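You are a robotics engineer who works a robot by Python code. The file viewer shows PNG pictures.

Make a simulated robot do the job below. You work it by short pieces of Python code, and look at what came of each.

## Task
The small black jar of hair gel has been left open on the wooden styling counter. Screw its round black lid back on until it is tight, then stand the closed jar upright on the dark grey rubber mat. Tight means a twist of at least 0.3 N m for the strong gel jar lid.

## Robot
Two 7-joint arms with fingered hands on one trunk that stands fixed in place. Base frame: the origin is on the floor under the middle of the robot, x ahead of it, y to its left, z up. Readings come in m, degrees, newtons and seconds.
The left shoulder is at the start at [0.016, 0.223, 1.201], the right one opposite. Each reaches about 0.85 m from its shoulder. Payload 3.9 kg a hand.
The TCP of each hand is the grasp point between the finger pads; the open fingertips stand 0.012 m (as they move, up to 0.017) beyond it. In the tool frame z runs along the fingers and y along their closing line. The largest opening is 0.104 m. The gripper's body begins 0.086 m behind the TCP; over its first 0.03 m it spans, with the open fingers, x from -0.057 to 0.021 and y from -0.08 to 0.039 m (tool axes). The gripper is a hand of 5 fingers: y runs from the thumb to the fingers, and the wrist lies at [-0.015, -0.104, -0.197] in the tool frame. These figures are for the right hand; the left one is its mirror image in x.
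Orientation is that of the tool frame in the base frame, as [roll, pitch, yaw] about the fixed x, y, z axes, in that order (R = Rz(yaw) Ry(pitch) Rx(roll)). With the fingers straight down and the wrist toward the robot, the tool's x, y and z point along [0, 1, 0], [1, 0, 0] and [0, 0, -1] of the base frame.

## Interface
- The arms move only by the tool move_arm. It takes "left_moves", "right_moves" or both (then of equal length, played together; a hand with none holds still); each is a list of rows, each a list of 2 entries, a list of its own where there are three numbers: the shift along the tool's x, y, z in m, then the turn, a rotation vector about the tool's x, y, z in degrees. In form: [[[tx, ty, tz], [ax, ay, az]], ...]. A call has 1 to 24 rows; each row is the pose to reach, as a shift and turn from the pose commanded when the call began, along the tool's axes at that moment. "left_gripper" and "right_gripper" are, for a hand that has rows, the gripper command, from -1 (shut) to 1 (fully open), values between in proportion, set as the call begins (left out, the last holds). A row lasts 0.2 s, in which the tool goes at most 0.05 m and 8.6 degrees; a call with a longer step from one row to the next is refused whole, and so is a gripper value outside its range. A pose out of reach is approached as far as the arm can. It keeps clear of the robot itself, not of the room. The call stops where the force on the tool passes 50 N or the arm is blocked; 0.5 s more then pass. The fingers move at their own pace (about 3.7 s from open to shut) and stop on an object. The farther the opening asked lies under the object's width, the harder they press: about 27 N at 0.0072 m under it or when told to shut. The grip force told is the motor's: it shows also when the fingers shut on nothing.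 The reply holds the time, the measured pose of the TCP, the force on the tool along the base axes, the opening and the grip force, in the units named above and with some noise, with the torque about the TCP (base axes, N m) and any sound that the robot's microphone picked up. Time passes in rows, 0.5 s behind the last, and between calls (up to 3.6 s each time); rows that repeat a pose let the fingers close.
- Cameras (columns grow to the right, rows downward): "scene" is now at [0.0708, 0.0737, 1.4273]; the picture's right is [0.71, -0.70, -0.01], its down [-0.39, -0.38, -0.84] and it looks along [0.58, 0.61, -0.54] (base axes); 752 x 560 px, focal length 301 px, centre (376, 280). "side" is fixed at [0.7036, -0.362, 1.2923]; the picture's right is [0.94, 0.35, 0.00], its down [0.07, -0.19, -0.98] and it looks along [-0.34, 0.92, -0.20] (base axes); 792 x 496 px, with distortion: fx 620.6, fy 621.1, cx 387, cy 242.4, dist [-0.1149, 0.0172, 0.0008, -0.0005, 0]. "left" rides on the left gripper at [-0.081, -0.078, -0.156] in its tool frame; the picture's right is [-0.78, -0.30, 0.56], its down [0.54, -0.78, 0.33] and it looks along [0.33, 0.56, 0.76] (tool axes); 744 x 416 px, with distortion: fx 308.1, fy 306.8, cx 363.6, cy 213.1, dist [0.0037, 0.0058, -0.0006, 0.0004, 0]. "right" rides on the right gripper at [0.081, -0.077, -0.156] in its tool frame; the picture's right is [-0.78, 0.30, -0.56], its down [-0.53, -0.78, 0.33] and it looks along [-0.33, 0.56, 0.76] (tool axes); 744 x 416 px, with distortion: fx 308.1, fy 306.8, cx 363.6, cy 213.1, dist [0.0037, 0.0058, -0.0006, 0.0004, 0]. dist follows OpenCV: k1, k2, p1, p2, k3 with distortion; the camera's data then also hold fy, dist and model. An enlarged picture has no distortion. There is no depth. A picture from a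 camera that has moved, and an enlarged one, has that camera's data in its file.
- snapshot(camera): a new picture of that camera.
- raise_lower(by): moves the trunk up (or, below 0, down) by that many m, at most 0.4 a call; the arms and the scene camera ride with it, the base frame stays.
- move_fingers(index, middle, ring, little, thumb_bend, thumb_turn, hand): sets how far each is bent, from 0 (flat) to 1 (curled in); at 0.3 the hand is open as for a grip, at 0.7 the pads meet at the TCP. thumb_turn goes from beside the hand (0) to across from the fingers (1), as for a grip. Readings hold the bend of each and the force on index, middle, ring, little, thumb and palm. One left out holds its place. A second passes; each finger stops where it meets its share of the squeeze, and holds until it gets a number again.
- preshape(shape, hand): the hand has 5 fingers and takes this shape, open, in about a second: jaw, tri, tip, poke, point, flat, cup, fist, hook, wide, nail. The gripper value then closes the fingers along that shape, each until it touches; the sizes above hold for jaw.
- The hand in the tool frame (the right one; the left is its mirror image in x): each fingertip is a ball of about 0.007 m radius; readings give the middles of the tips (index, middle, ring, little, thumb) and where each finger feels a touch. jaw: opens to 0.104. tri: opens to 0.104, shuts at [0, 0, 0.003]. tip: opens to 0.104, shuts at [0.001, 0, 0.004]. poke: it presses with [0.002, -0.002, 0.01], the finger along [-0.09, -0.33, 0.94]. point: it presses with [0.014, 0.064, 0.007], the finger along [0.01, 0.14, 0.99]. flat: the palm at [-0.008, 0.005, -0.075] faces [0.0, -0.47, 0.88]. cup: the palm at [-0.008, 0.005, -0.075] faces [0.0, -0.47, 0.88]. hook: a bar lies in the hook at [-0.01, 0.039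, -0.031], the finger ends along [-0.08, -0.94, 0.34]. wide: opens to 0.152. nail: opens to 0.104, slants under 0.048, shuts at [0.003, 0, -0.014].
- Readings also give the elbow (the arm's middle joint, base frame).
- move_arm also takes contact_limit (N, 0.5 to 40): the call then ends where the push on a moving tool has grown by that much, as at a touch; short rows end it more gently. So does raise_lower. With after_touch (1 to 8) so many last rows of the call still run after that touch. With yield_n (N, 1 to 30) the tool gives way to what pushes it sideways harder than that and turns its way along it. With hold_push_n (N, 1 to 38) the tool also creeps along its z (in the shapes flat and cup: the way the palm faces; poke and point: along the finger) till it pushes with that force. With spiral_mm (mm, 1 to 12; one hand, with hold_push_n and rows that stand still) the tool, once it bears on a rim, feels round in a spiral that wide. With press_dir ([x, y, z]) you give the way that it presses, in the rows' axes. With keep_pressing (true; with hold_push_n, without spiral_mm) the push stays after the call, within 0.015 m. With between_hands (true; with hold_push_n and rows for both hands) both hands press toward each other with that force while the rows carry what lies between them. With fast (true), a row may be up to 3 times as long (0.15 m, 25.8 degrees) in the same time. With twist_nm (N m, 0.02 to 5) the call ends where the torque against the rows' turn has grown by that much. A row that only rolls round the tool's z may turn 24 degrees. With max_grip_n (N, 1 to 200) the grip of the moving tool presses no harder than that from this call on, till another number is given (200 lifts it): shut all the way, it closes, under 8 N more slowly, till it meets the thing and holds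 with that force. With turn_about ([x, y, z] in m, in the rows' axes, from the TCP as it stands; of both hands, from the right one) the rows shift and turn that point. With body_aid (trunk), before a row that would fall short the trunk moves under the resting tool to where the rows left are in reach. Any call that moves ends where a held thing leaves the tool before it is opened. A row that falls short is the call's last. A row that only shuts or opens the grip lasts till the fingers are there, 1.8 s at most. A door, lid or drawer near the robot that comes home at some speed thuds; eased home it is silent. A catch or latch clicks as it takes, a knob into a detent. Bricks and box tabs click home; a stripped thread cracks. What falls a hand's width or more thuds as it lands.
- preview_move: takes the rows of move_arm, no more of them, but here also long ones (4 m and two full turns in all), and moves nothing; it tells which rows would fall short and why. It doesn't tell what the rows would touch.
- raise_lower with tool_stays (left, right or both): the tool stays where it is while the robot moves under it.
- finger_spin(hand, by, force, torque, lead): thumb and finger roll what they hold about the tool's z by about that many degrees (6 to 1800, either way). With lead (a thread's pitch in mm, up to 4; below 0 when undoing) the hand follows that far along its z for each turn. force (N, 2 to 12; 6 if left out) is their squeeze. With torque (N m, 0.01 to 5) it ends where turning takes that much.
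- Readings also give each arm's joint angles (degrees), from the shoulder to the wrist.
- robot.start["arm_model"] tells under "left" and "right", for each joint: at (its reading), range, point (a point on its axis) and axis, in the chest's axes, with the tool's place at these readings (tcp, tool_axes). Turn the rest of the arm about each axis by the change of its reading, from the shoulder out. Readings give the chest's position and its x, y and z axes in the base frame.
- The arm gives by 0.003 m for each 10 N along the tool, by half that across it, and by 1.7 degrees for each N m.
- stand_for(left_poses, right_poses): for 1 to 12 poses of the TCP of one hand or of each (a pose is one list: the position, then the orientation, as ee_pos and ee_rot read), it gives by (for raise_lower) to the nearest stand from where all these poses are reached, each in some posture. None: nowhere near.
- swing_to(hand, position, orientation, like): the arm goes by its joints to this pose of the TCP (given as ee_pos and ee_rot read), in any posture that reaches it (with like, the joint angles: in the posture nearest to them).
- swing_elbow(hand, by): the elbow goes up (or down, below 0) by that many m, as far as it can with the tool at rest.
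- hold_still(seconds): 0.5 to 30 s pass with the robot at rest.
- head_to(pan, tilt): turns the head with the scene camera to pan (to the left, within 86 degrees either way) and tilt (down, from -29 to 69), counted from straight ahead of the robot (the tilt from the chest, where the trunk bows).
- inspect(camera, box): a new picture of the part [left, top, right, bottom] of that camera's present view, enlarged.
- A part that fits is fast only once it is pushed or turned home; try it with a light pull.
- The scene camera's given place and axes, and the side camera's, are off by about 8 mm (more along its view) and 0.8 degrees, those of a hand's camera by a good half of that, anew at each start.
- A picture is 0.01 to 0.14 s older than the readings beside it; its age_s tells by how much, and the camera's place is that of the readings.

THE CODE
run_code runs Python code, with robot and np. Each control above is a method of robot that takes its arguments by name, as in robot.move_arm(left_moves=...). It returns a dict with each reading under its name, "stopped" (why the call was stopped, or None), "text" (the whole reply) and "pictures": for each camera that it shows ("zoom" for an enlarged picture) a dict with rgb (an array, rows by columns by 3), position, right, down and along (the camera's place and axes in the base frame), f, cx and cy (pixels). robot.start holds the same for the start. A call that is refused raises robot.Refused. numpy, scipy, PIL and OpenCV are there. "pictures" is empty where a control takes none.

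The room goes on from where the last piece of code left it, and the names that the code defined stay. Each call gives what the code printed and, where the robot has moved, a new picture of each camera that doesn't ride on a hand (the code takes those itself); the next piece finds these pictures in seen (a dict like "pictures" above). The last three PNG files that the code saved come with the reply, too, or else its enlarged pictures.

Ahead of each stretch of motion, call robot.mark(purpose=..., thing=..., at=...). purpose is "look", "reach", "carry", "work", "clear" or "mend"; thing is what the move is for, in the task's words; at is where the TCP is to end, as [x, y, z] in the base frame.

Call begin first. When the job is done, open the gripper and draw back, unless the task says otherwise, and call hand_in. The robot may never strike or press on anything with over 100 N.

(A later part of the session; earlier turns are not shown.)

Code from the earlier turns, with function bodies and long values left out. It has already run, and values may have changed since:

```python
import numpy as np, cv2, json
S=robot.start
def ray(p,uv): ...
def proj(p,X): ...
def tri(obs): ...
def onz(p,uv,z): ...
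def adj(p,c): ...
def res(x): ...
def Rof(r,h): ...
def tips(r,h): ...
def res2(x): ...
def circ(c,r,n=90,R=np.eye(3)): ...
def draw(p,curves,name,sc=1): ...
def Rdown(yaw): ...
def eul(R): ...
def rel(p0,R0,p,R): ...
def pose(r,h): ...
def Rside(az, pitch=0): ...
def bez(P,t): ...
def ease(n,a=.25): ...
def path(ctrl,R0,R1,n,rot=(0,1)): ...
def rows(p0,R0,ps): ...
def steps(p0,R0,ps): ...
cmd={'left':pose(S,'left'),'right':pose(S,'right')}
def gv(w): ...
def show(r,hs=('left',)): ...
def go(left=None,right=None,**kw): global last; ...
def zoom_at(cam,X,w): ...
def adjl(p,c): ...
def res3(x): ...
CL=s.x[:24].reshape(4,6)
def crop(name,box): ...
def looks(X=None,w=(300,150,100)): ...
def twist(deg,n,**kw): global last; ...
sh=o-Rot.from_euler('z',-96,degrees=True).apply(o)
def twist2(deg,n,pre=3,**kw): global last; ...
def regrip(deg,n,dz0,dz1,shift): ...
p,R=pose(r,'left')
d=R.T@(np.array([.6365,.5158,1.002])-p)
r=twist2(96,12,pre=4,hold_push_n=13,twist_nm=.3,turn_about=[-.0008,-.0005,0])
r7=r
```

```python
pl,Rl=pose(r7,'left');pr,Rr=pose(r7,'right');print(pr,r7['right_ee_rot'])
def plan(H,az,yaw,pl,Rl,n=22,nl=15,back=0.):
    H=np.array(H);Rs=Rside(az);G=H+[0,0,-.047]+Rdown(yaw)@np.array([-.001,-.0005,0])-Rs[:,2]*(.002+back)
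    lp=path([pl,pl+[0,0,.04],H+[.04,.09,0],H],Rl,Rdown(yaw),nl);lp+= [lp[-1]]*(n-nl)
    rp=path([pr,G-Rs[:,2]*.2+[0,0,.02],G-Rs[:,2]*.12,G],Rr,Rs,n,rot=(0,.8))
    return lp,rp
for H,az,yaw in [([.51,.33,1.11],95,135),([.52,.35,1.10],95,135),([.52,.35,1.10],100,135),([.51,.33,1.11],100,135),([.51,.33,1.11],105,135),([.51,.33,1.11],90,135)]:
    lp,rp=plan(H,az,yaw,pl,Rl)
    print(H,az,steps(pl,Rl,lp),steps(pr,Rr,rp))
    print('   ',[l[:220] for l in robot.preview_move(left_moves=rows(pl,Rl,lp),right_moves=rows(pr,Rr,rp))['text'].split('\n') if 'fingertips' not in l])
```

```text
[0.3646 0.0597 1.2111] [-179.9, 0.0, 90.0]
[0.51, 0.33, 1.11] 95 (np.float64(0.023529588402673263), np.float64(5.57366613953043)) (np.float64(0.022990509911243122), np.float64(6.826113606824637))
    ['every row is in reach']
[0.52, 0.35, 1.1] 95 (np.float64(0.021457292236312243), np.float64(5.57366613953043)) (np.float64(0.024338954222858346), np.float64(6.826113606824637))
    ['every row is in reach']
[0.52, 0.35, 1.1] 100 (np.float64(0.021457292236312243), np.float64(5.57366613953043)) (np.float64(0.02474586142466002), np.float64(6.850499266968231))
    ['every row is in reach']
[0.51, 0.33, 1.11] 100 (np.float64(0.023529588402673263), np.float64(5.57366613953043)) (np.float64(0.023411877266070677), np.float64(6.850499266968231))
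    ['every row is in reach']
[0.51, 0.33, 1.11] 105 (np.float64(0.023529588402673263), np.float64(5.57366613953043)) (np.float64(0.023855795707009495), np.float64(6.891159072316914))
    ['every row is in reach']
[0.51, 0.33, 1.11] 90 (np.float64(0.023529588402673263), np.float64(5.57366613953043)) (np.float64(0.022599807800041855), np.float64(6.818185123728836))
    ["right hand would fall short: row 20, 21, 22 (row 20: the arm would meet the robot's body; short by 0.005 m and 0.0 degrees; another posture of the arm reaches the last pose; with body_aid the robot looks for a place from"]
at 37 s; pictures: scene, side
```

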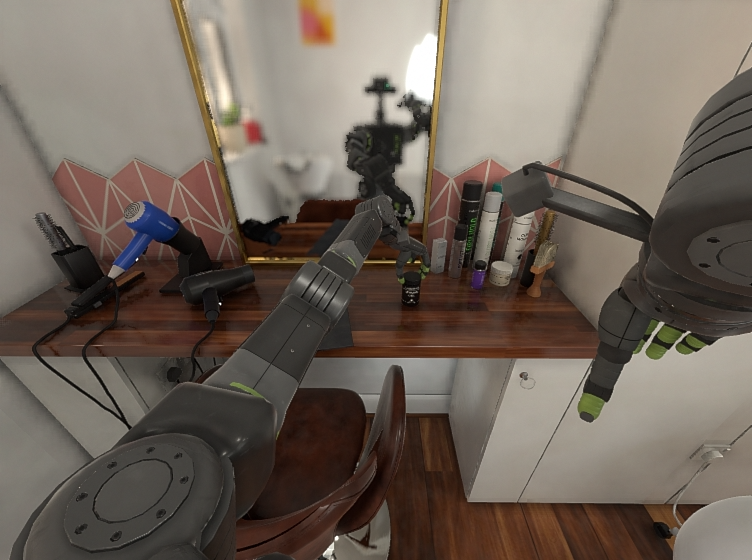

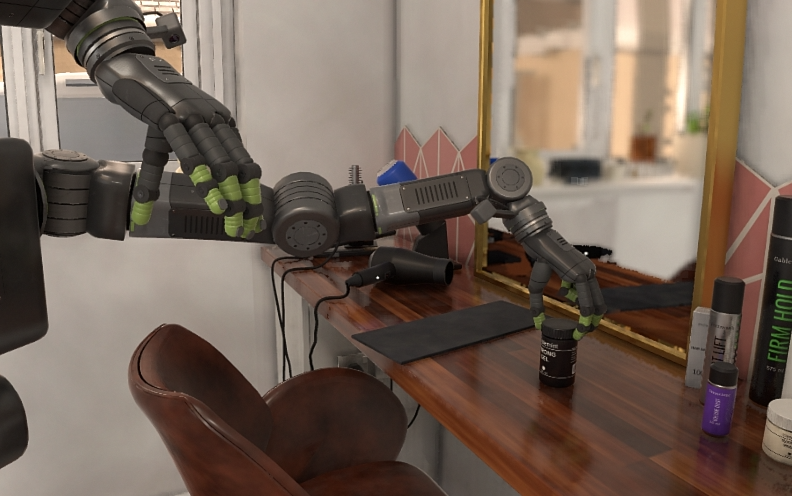

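```python
H=np.array([.52,.35,1.10])
robot.mark(purpose='carry',thing='small black jar of hair gel',at=H.tolist())
r=robot.preshape(shape='tri',hand='right')
r=robot.move_arm(left_moves=[[[0,0,-z],[0,0,0]] for z in(.006,.014,.026)],max_grip_n=26);show(r);r8=r
E=looks(w=(300,190,110))
```

```text
stopped: None t 39.3
   left_ee_pos: [0.6375, 0.5162, 1.0155]
   left_ee_rot: [-179.9, -0.2, 72.1]
   left_contact_force: [0.0, 0.2, -0.5]
   left_moment: [0.04, -0.01, 0.0]
   left_finger_gap: 0.0402
   left_grip_force: 26.2
   left_shape: tri
   left_bend: [0.53, 0.54, 1.0, 1.0, 0.55, 1.0]
   left_finger forces: [13.2, 12.1, 0.0, 0.0, 23.8, 0.1]
   left_fingertips: [[-0.0091, 0.0286, 0.0042], [0.0096, 0.028, 0.0038], [0.0258, -0.0054, -0.0658], [0.0382, -0.0047, -0.0714], [-0.0012, -0.031, 0.0031]]
   left_touch: [[-0.0071, 0.0245, 0.0037], [0.0072, 0.0233, 0.0041], -, -, [-0.0003, -0.0272, 0.003]]
   left_joint angles: [79.3, 38.7, -24.5, 26.1, 57.5, -75.5, -43.8]
   left_elbow: [0.2715, 0.4199, 1.1616]
   left joints allow a turn about the tool's z of: [0.0, -100.0]
   trunk travel left (down, up): [-0.315, 0.076]
   chest position: [-0.0213, 0.0026, 1.2003]
at 39 s; pictures: scene, side, 185_zoom.png, 187_zoom.png, 189_zoom.png
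```

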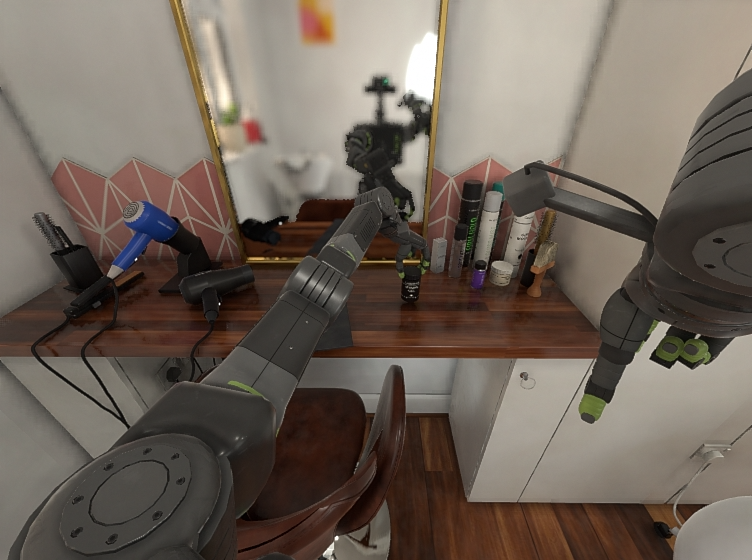

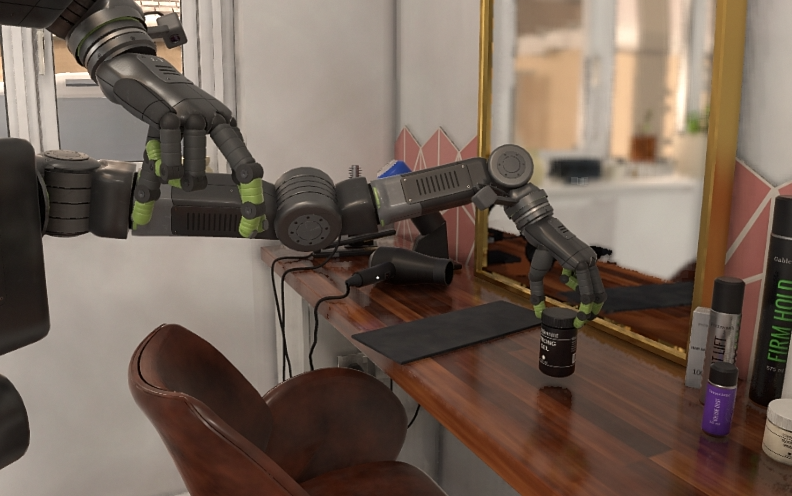

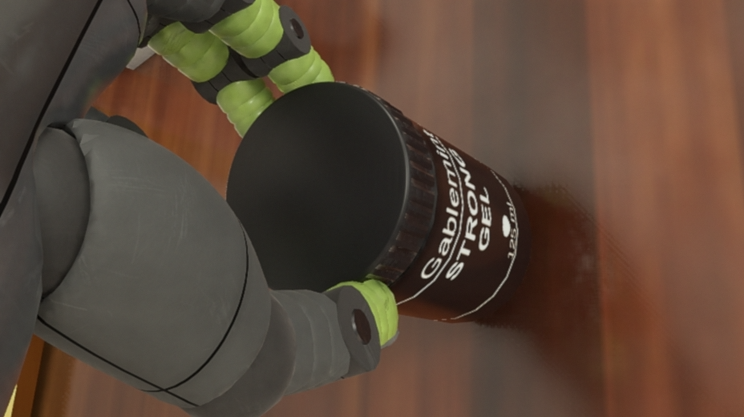

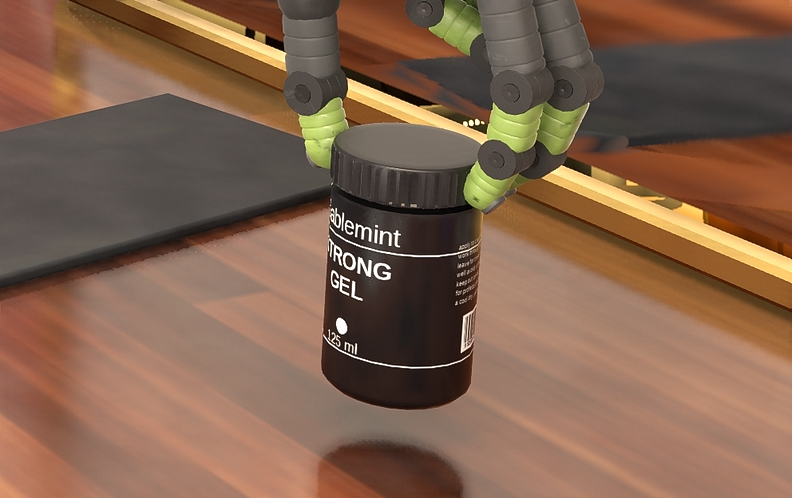

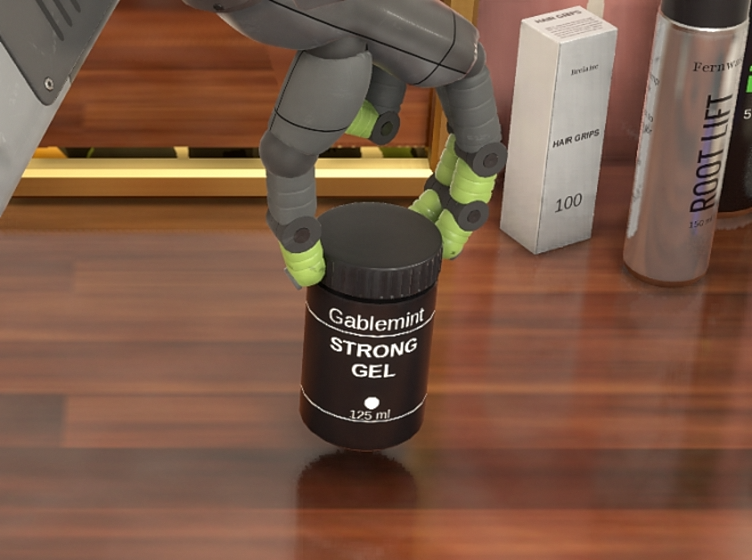

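```python
cmd['left']=(np.array(r8['left_ee_pos']),Rdown(72.1));cmd['right']=pose(S,'right')
lp,rp=plan(H,102,135,*cmd['left'],n=20,nl=13)
pr,Rr=cmd['right']
print(steps(*cmd['left'],lp),steps(pr,Rr,rp))
for (a,Ra),(b,Rb) in zip(lp,rp):
    print((Rb.T@(a+[0,0,-.047]-b)).round(3),round(np.linalg.norm(a+Ra@[-.081,-.078,-.156]-b-Rb@[.081,-.077,-.156]),3))
pv=robot.preview_move(left_moves=rows(*cmd['left'],lp),right_moves=rows(pr,Rr,rp))['text'];print(pv[:200])
assert pv.startswith('every row')
r=go(left=lp,right=rp,right_gripper=gv(.085));show(r,('left','right'));r9=r
X=H+[0,0,-.04]
F1=zoom_at('right',X,360);F2=zoom_at('side',X,220);F3=zoom_at('scene',X,150)
```

```text
(np.float64(0.02393359557443473), np.float64(6.451282051282058)) (np.float64(0.027412841333171296), np.float64(7.5513070061975816))
[0.452 0.272 0.243] 0.45
[0.436 0.266 0.244] 0.438
[0.407 0.251 0.247] 0.417
[0.364 0.229 0.253] 0.387
[0.314 0.203 0.261] 0.357
[0.26  0.175 0.265] 0.327
[0.209 0.146 0.261] 0.297
[0.161 0.117 0.249] 0.269
[0.118 0.088 0.231] 0.242
[0.08  0.06  0.206] 0.216
[0.049 0.036 0.178] 0.196
[0.026 0.019 0.151] 0.185
[0.01  0.009 0.125] 0.181
[-0.001  0.005  0.099] 0.183
[-0.003  0.002  0.071] 0.176
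[-0.001  0.     0.047] 0.162
[-0.    -0.     0.028] 0.153
[-0.    -0.     0.014] 0.147
[-0.    -0.     0.006] 0.144
[-0.    -0.     0.003] 0.143
every row is in reach
left fingertips at the last pose, as now bent (base frame): [[0.546, 0.364, 1.095], [0.533, 0.376, 1.095], [0.498, 0.363, 1.165], [0.49, 0.372, 1.17], [0.498, 0.327, 1.096]]
righ
stopped: None t 44.5
   left_ee_pos: [0.5195, 0.3485, 1.0985]
   left_ee_rot: [-179.8, -0.1, 134.9]
   left_contact_force: [0.5, 0.2, -1.5]
   left_moment: [0.01, 0.03, 0.01]
   left_finger_gap: 0.0393
   left_grip_force: 25.6
   left_shape: tri
   left_bend: [0.53, 0.54, 1.0, 1.0, 0.55, 1.0]
   left_finger forces: [14.0, 12.3, 0.0, 0.0, 25.6, 0.0]
   left_fingertips: [[-0.0091, 0.0286, 0.0042], [0.0096, 0.028, 0.0038], [0.0258, -0.0054, -0.0658], [0.0382, -0.0047, -0.0714], [0.0004, -0.0305, 0.0024]]
   left_touch: [[-0.0085, 0.0248, 0.0044], [0.0061, 0.0252, 0.0046], -, -, [0.0003, -0.026, 0.0033]]
   left_joint angles: [73.3, 48.0, -46.2, 101.1, 40.8, -115.6, 70.5]
   left_elbow: [0.2387, 0.4567, 1.1427]
   right_ee_pos: [0.5197, 0.3438, 1.055]
   right_ee_rot: [-45.5, -89.8, -32.6]
   right_contact_force: [-0.3, -0.1, 0.1]
   right_moment: [0.01, 0.02, 0.01]
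   right_finger_gap: 0.0851
   right_grip_force: 0.1
   right_shape: tri
   right_bend: [0.37, 0.38, 0.95, 0.96, 0.38, 0.98]
   right_finger forces: [0.0, 0.0, 0.1, 0.1, 0.1, 0.1]
   right_fingertips: [[0.0084, 0.049, 0.0044], [-0.0078, 0.0491, 0.0038], [-0.0255, -0.0073, -0.0557], [-0.0378, -0.0078, -0.0621], [-0.0003, -0.0497, 0.0028]]
   right_joint angles: [69.4, -12.2, -86.2, 51.7, -116.0, -6.9, -86.0]
   right_elbow: [0.308, -0.1333, 1.0846]
   left joints allow a turn about the tool's z of: [160.0, -100.0]
   right joints allow a turn about the tool's z of: [70.0, -30.0]
   trunk travel left (down, up): [-0.315, 0.076]
   chest position: [-0.0208, 0.003, 1.1999]
at 44 s; pictures: scene, side, 194_zoom.png, 196_zoom.png, 198_zoom.png
```

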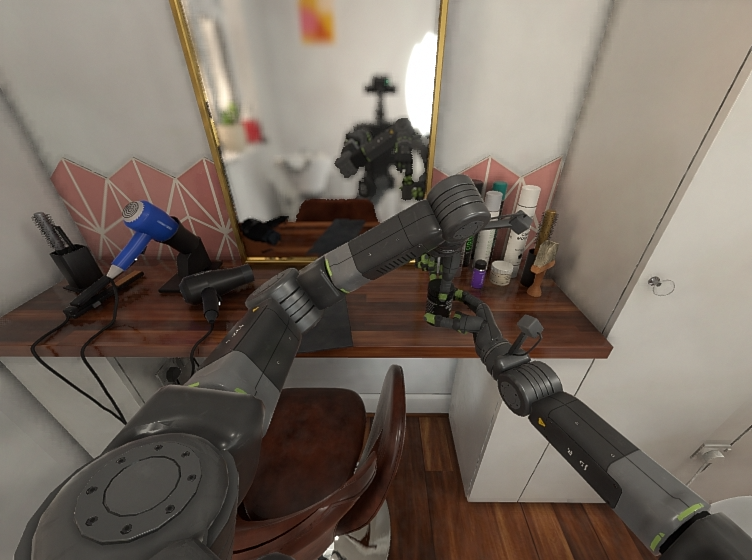

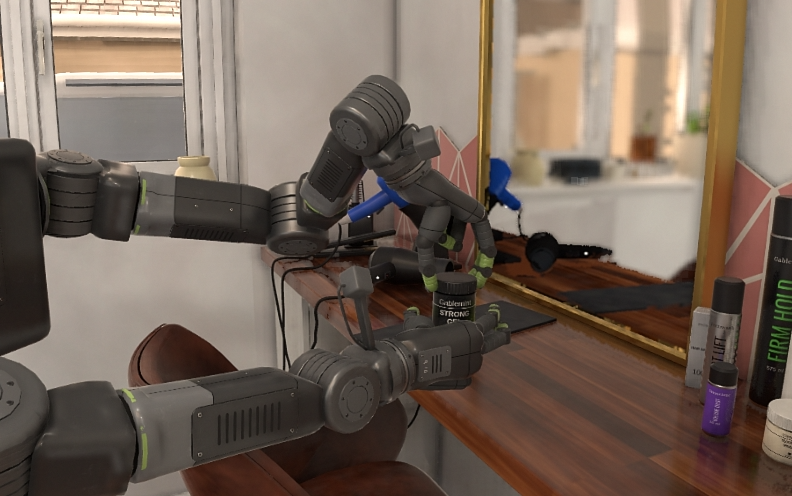

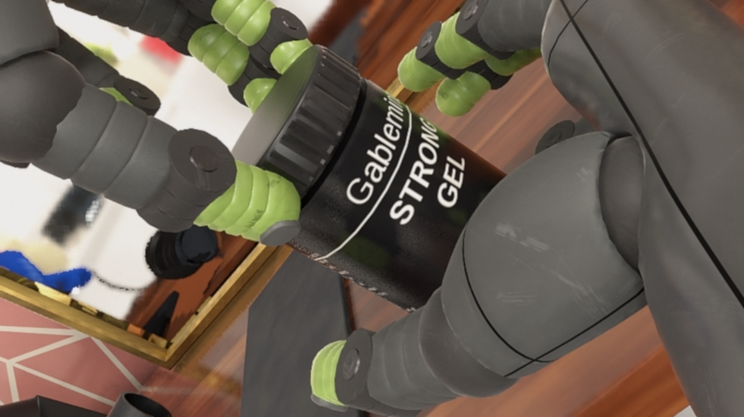

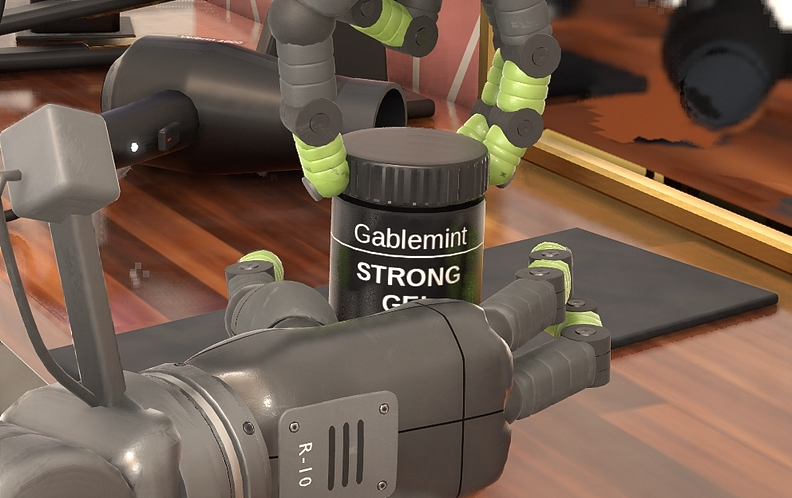

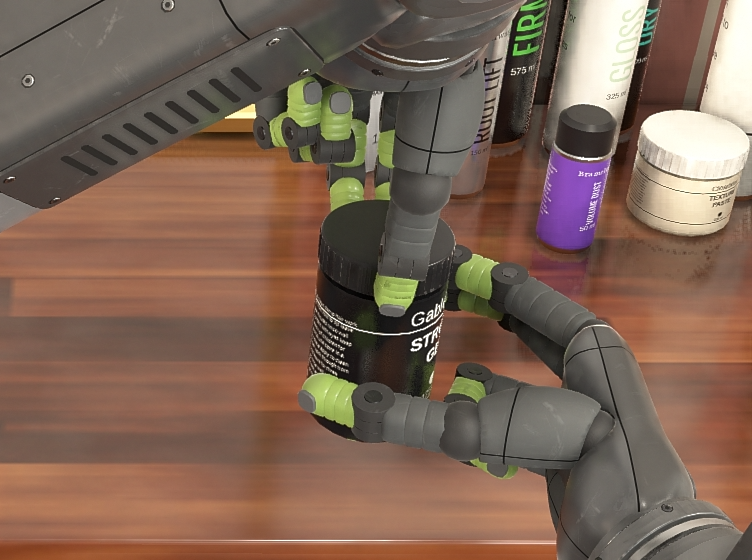

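```python
p,R=pose(r9,'left');o=np.array([-.0005,-.0005,0])
cv=[circ(p+R@(o+[0,0,z]),rad,R=R) for z,rad in[(-.004,.0267),(.009,.0267),(.047,.0262),(.084,.0262)]]+[tips(r9,'right')]
G1=zoom_at('left',X,360)
draw(adjl(F1,CL[3]),cv,'a.png',2);draw(adjl(G1,CL[2]),cv,'b.png',2);draw(adjl(F3,CL[0]),cv,'c.png',2)
pr_,Rr_=pose(r9,'right');print(Rr_.T@(p+R@(o+[0,0,.044])-pr_))
```

```text
[-0.0005  0.0005  0.0039]
at 44 s; pictures: a.png, b.png, c.png
```

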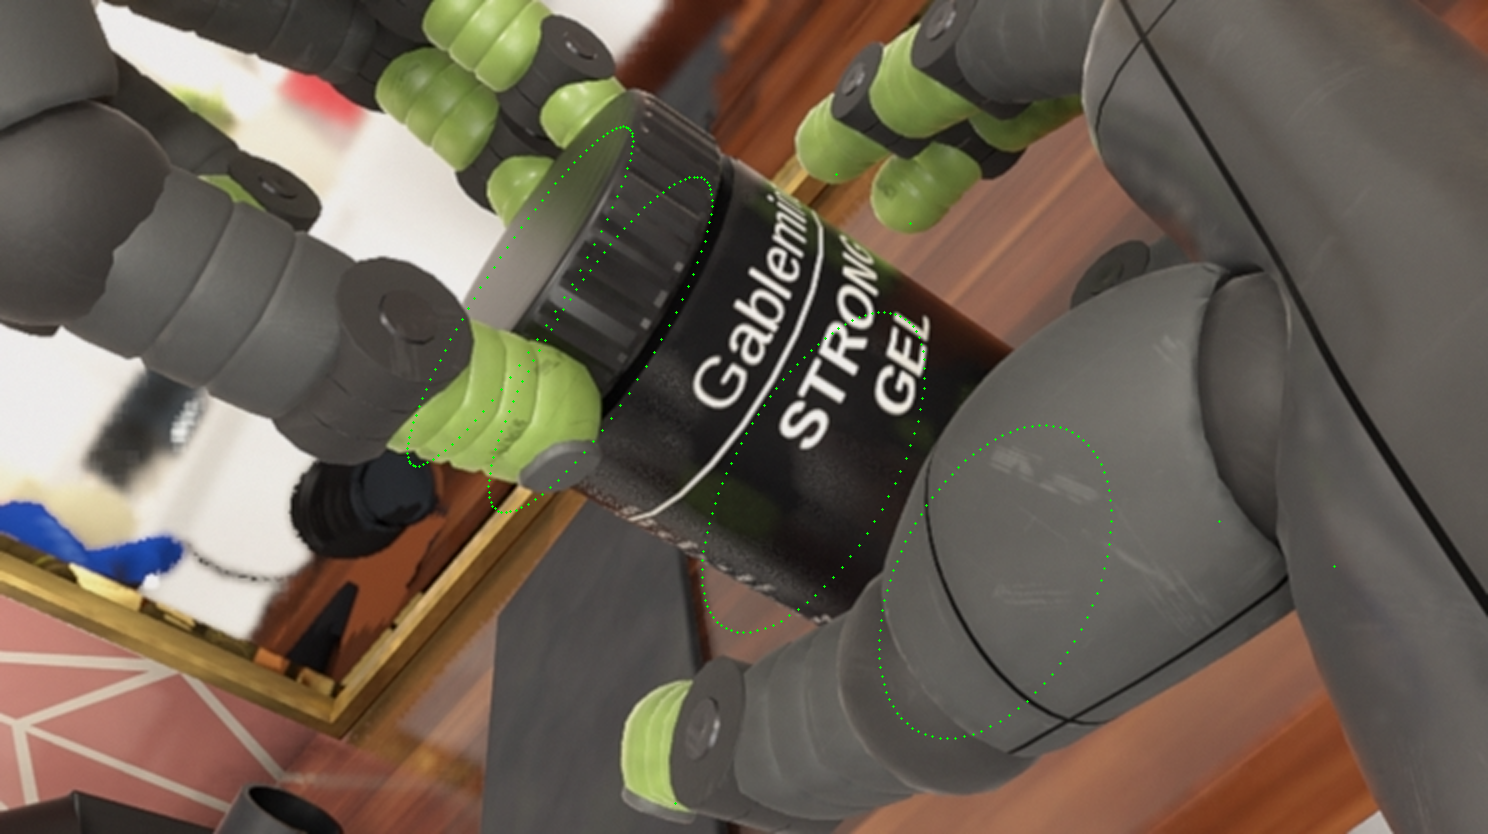

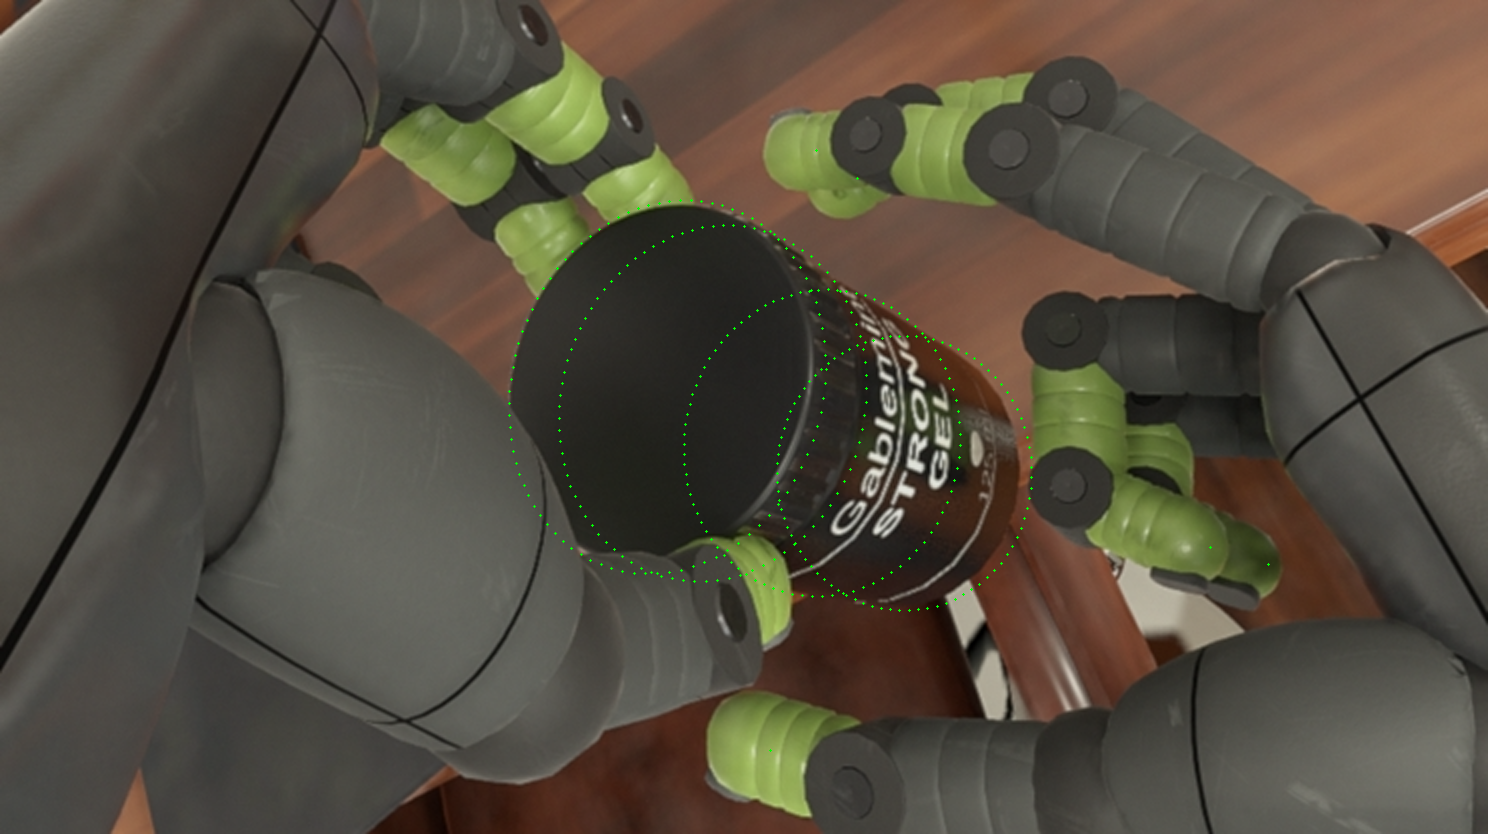

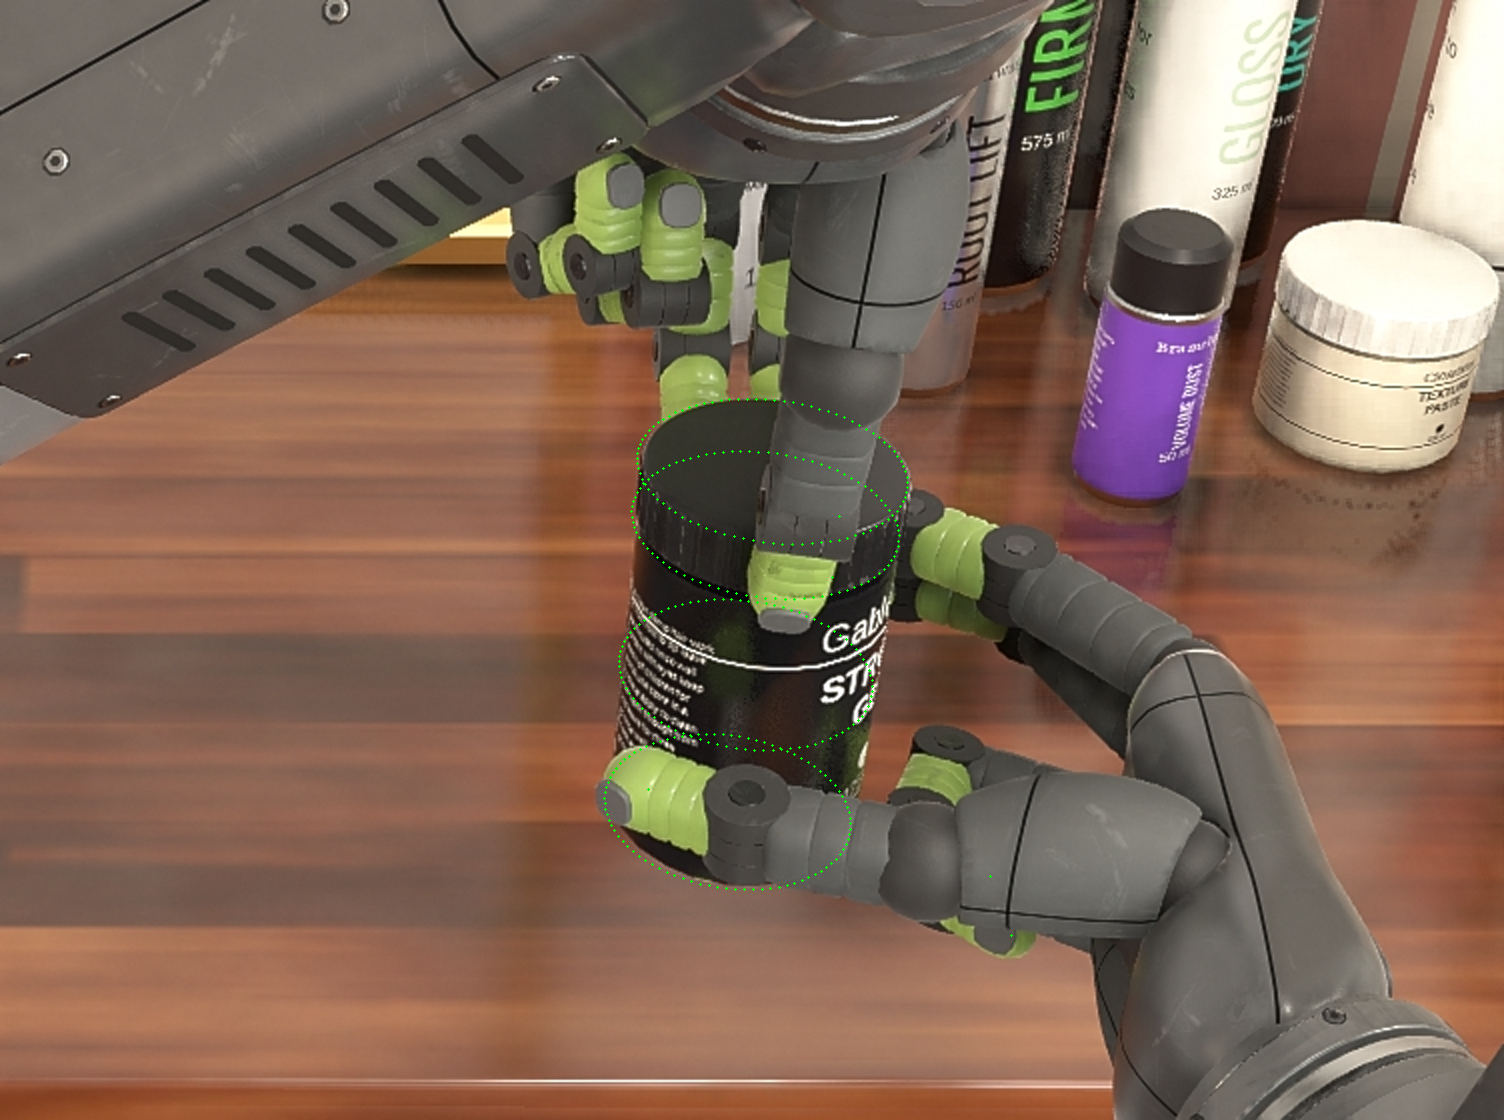

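```python
robot.mark(purpose='reach',thing='small black jar of hair gel',at=(pr_+Rr_[:,2]*.0015).tolist())
r=robot.move_arm(right_moves=[[[0,.0005,.0015],[0,0,0]]]*8,right_gripper=-1,max_grip_n=27);show(r,('left','right'));r10=r
F1=zoom_at('right',X,360);F2=zoom_at('side',X,220);G1=zoom_at('left',X,360)
```

```text
stopped: None t 46.5
   left_ee_pos: [0.5194, 0.3485, 1.0985]
   left_ee_rot: [-179.7, -0.1, 134.9]
   left_contact_force: [-1.0, -0.7, -1.2]
   left_mean force: [-0.02, -0.02, -1.52]
   left_moment: [-0.03, 0.05, 0.02]
   left_finger_gap: 0.0394
   left_grip_force: 25.9
   left_shape: tri
   left_bend: [0.53, 0.54, 1.0, 1.0, 0.55, 1.0]
   left_finger forces: [13.5, 12.0, 0.1, 0.0, 25.8, 0.0]
   left_fingertips: [[-0.0091, 0.0286, 0.0042], [0.0096, 0.028, 0.0038], [0.0258, -0.0054, -0.0658], [0.0382, -0.0047, -0.0714], [0.0004, -0.0305, 0.0024]]
   left_touch: [[-0.0078, 0.0251, 0.0042], [0.0059, 0.0234, 0.0038], -, -, [0.0004, -0.0258, 0.0026]]
   left_joint angles: [73.3, 48.0, -46.2, 101.1, 40.9, -115.6, 70.5]
   left_elbow: [0.2387, 0.4567, 1.1427]
   right_ee_pos: [0.5201, 0.3471, 1.0545]
   right_ee_rot: [-20.0, -89.8, -58.2]
   right_contact_force: [1.1, 1.8, 0.0]
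   right_mean force: [0.18, 0.08, 0.0]
   right_moment: [-0.01, -0.02, 0.02]
   right_finger_gap: 0.0505
   right_grip_force: 0.9
   right_shape: tri
   right_bend: [0.51, 0.51, 0.95, 0.96, 0.5, 1.0]
   right_finger forces: [0.6, 0.4, 0.0, 0.0, 0.0, 0.0]
   right_fingertips: [[0.008, 0.0322, 0.0039], [-0.0084, 0.0323, 0.0032], [-0.0255, -0.0073, -0.0557], [-0.0378, -0.0078, -0.0621], [-0.0003, -0.0339, 0.0036]]
   right_touch: [[0.0086, 0.0254, 0.0035], [-0.0074, 0.0254, 0.0028], -, -, -]
   right_joint angles: [69.6, -12.6, -86.5, 51.1, -116.0, -7.2, -85.8]
   right_elbow: [0.3058, -0.1334, 1.0836]
   right joints allow a turn about the tool's z of: [70.0, -30.0]
   trunk travel left (down, up): [-0.315, 0.076]
   chest position: [-0.0208, 0.0031, 1.1999]
at 47 s; pictures: scene, side, 204_zoom.png, 206_zoom.png, 208_zoom.png
```

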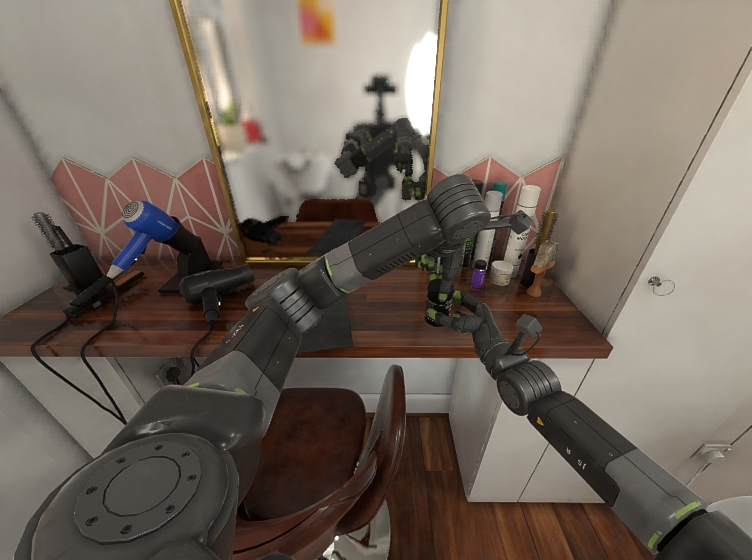

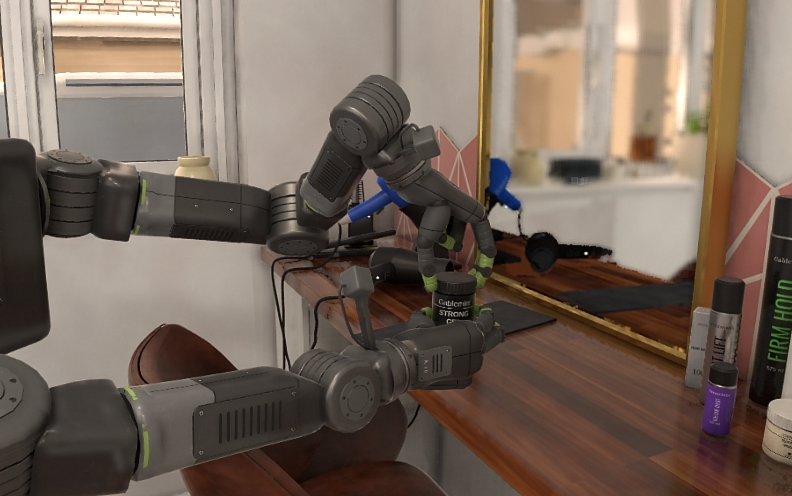

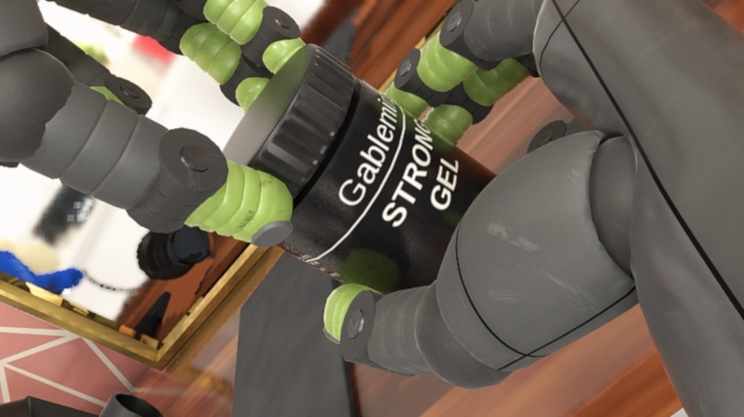

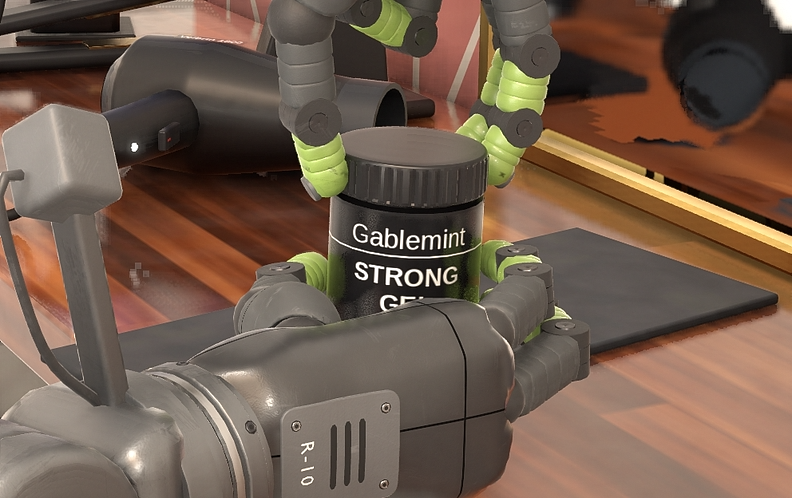

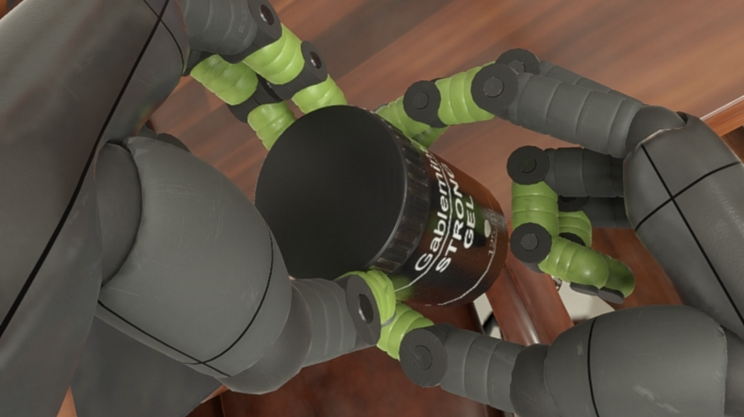

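```python
robot.mark(purpose='work',thing='round black lid',at=H.tolist())
r=twist2(52.5,21,pre=3,twist_nm=.42,turn_about=[-.0003,-.0005,0]);show(r,('left','right'));r11=r
F1=zoom_at('right',X,360);F2=zoom_at('side',X,220);G1=zoom_at('left',X,360)
```

```text
stopped: stopped in row 21 (left hand): the torque grew by the amount asked; the commanded pose is now the measured one t 54.0
   left_ee_pos: [0.5212, 0.3495, 1.0986]
   left_ee_rot: [179.2, 0.1, 93.4]
   left_contact_force: [3.7, 0.2, -2.0]
   left_moment: [0.02, -0.11, 0.42]
   left_finger_gap: 0.0388
   left_grip_force: 25.9
   left_shape: tri
   left_bend: [0.52, 0.54, 1.0, 1.0, 0.55, 1.0]
   left_finger forces: [14.2, 16.6, 0.0, 0.0, 20.7, 0.0]
   left_fingertips: [[-0.0096, 0.0301, 0.0036], [0.0084, 0.0285, 0.0038], [0.0258, -0.0054, -0.0658], [0.0382, -0.0047, -0.0714], [-0.0002, -0.0302, 0.0039]]
   left_touch: [[-0.0084, 0.0259, 0.0042], [0.0066, 0.0246, 0.0044], -, -, [-0.0007, -0.0259, 0.003]]
   left_joint angles: [70.2, 59.1, -43.1, 101.9, 61.1, -89.4, 34.0]
   left_elbow: [0.1889, 0.4964, 1.149]
   right_ee_pos: [0.522, 0.3477, 1.053]
   right_ee_rot: [-28.1, -89.9, -51.3]
   right_contact_force: [-5.4, 0.9, 2.0]
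   right_moment: [-0.04, -0.05, -0.38]
   right_finger_gap: 0.0396
   right_grip_force: 27.1
   right_shape: tri
   right_bend: [0.55, 0.55, 1.0, 1.0, 0.55, 1.0]
   right_finger forces: [10.2, 10.4, 0.1, 0.1, 28.3, 0.1]
   right_fingertips: [[0.0088, 0.0272, 0.0028], [-0.0086, 0.027, 0.0017], [-0.0247, -0.0043, -0.0651], [-0.0375, -0.0052, -0.0701], [0.0011, -0.0295, 0.0032]]
   right_touch: [[0.0094, 0.0228, 0.0021], [-0.0082, 0.0232, 0.0001], -, -, [0.0011, -0.0261, -0.0038]]
   right_joint angles: [67.5, -13.2, -82.5, 50.9, -116.6, -5.1, -89.5]
   right_elbow: [0.3017, -0.1285, 1.0759]
   left joints allow a turn about the tool's z of: [110.0, -150.0]
   trunk travel left (down, up): [-0.314, 0.077]
   chest position: [-0.0209, 0.0034, 1.1999]
   stopped in row 21 (left hand): the torque grew by the amount asked; the commanded pose is now the measured one
at 54 s; pictures: scene, side, 212_zoom.png, 214_zoom.png, 216_zoom.png
```

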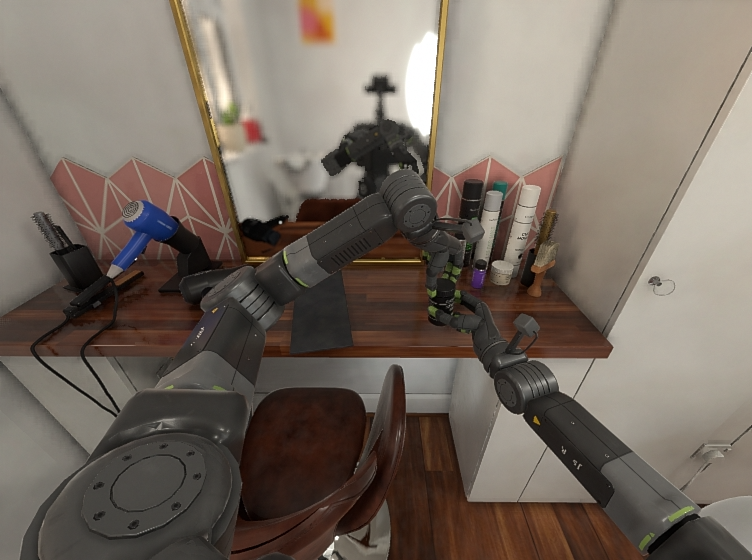

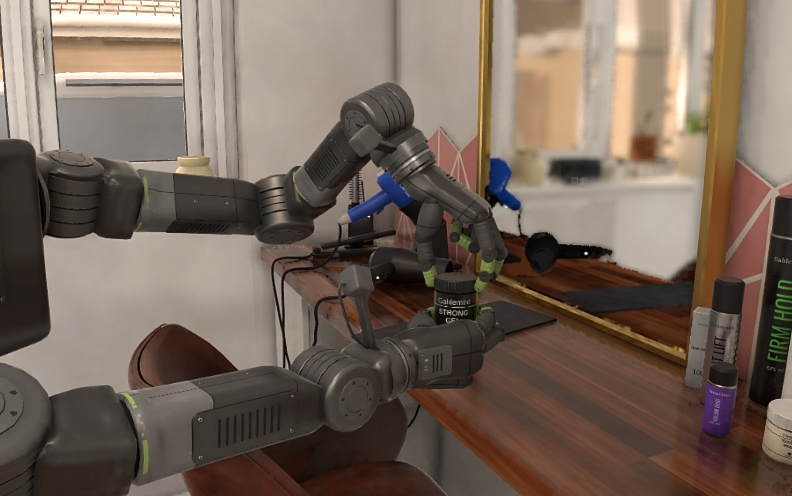

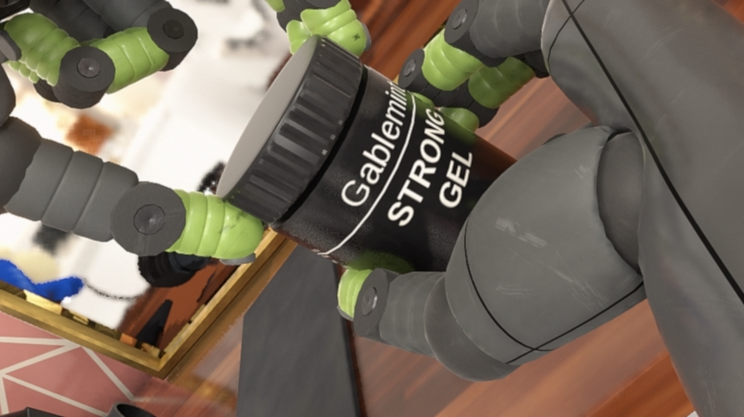

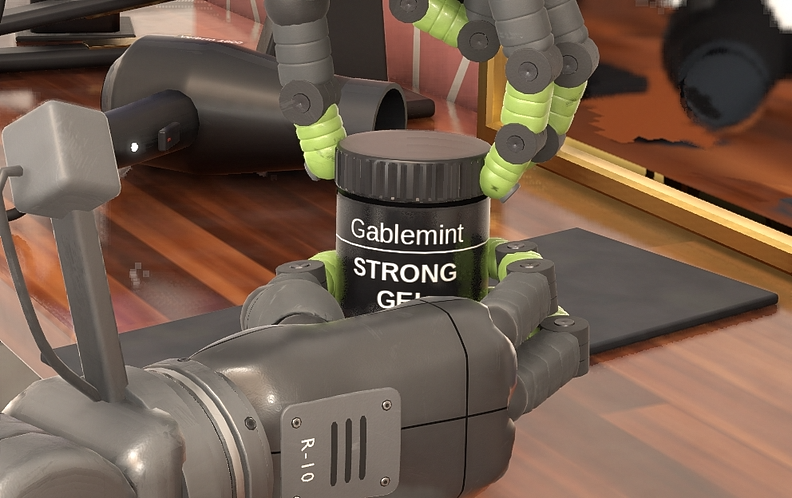

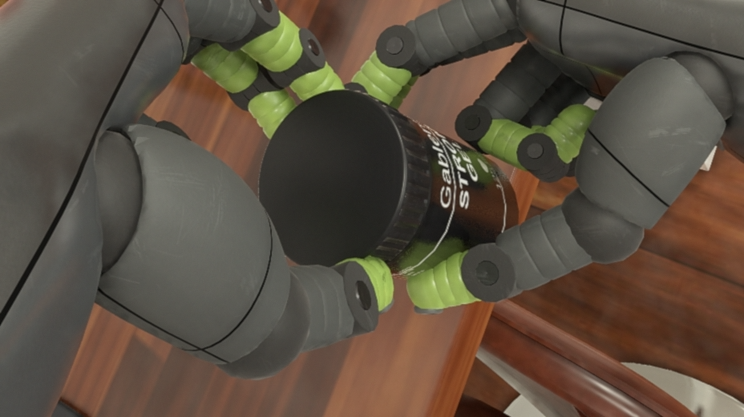

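```python
T=tips(r11,'left')
K1=zoom_at('right',T[4],110);K2=zoom_at('right',T[0],110);K3=zoom_at('side',H,130)
```

```text
at 54 s; pictures: 219_zoom.png, 221_zoom.png, 223_zoom.png
```

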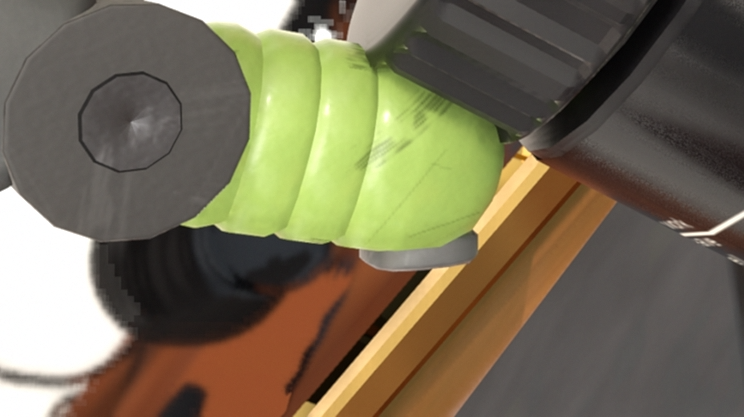

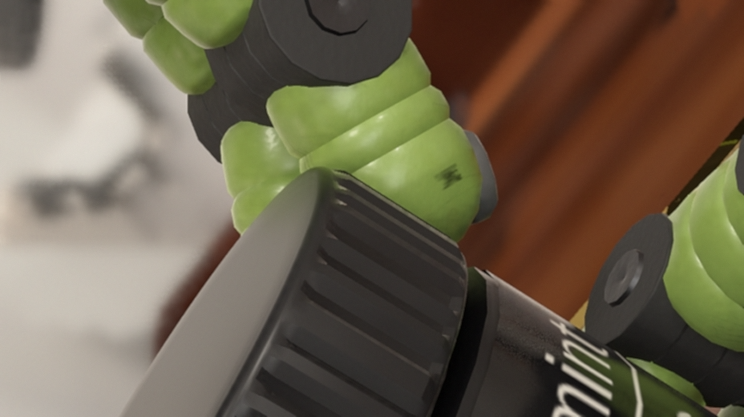

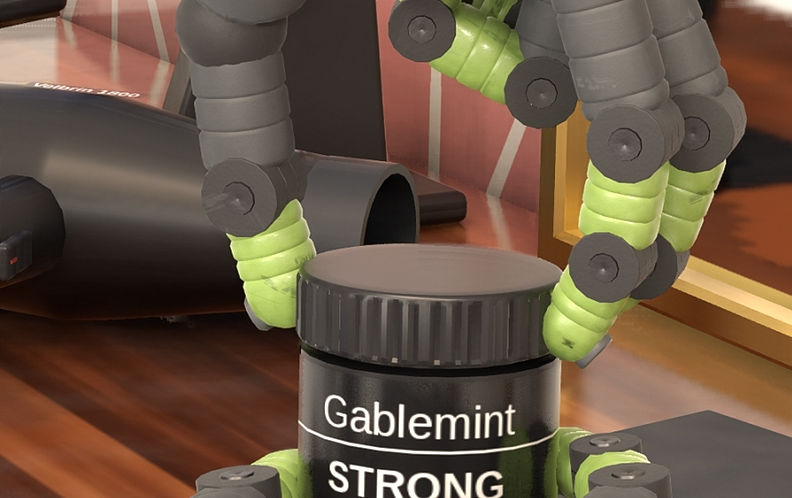

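```python
cmd['left']=pose(r11,'left');cmd['right']=(np.array(r11['right_ee_pos']),Rside(102))
pl,Rl=cmd['left'];pr,Rr=cmd['right']
M=np.array([.428,.665,1.018]);back=pr-Rr[:,2]*.14+[-.02,0,.02]
lp=path([pl,pl+Rr[:,2]*.12,M+[0,-.02,.08],M],Rl,Rdown(102),13)
rp=path([pr,pr-Rr[:,2]*.08,back],Rr,Rr,13)
print(steps(pl,Rl,lp))
pv=robot.preview_move(left_moves=rows(pl,Rl,lp),right_moves=rows(pr,Rr,rp))['text'];print(pv[:200])
assert pv.startswith('every row')
robot.mark(purpose='clear',thing='small black jar of hair gel',at=pr.tolist())
r=robot.move_arm(right_moves=[[[0,0,0],[0,0,0]]],right_gripper=gv(.078));print(r['stopped'],r['right_finger_gap'],r['right_finger forces'],r['left_finger forces'],r['left_contact_force'])
assert r['right_finger_gap']>.064 and r['left_finger forces'][4]>15
robot.mark(purpose='carry',thing='closed jar to the dark grey rubber mat',at=[.428,.665,1.002])
r=go(left=lp,right=rp,right_gripper=1);show(r,('left','right'));r12=r
Xm=M+[0,0,-.05]
E=looks(Xm,(360,150,120))
p,R=pose(r,'left')
cv=[circ(p+R@(o+[0,0,z]),rad,R=R) for z,rad in[(-.003,.0267),(.010,.0267),(.047,.0262),(.084,.0262)]]
draw(adjl(E[0],CL[2]),cv,'a.png',2);draw(adjl(E[1],CL[1]),cv,'b.png',2);draw(adjl(E[2],CL[0]),cv,'c.png',2)
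```

```text
(np.float64(0.0364809920478208), np.float64(0.8858402291848928))
every row is in reach
left fingertips at the last pose, as now bent (base frame): [[0.462, 0.663, 1.016], [0.457, 0.68, 1.016], [0.422, 0.69, 1.086], [0.419, 0.701, 1.091], [0.401, 0.66, 1.017]]
right
None 0.079 [0.0, 0.1, 0.0, 0.0, 0.0, 0.1] [14.4, 12.8, 0.0, 0.1, 25.1, 0.0] [-0.1, -0.1, -1.6]
stopped: None t 59.9
   left_ee_pos: [0.4314, 0.6655, 1.0197]
   left_ee_rot: [-179.6, -0.2, 101.3]
   left_contact_force: [0.9, -0.1, -1.9]
   left_moment: [-0.02, -0.04, -0.05]
   left_finger_gap: 0.0392
   left_grip_force: 25.6
   left_shape: tri
   left_bend: [0.53, 0.55, 1.0, 1.0, 0.55, 1.0]
   left_finger forces: [15.4, 12.3, 0.1, 0.0, 25.9, 0.0]
   left_fingertips: [[-0.0102, 0.0282, 0.0043], [0.0085, 0.0287, 0.0036], [0.0258, -0.0054, -0.0658], [0.0382, -0.0047, -0.0714], [-0.0007, -0.0317, 0.003]]
   left_touch: [[-0.0081, 0.0253, 0.0029], [0.0061, 0.0245, 0.0025], -, -, [-0.0014, -0.0262, 0.003]]
   left_joint angles: [46.6, 88.3, -39.6, 72.3, 90.4, -58.5, -6.3]
   left_elbow: [0.0429, 0.5497, 1.1959]
   right_ee_pos: [0.5304, 0.2111, 1.0739]
   right_ee_rot: [-110.8, -89.9, 32.1]
   right_contact_force: [0.6, 0.2, -0.1]
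   right_moment: [0.0, 0.0, 0.01]
   right_finger_gap: 0.0967
   right_grip_force: 0.0
   right_shape: tri
   right_bend: [0.3, 0.3, 0.95, 0.96, 0.35, 0.98]
   right_finger forces: [0.1, 0.1, 0.0, 0.1, 0.0, 0.0]
   right_fingertips: [[0.0077, 0.0593, 0.0025], [-0.0095, 0.0589, 0.0034], [-0.0244, -0.0076, -0.0551], [-0.0362, -0.0081, -0.0618], [0.0, -0.0588, 0.0006]]
   right_joint angles: [68.1, 11.8, -81.1, 77.5, -114.3, -1.4, -88.6]
   right_elbow: [0.3142, -0.2712, 1.0751]
   left joints allow a turn about the tool's z of: [50.0, -140.0]
   right joints allow a turn about the tool's z of: [110.0, -70.0]
   trunk travel left (down, up): [-0.314, 0.077]
   chest position: [-0.022, 0.0039, 1.2004]
at 60 s; pictures: scene, side, a.png, b.png, c.png
```

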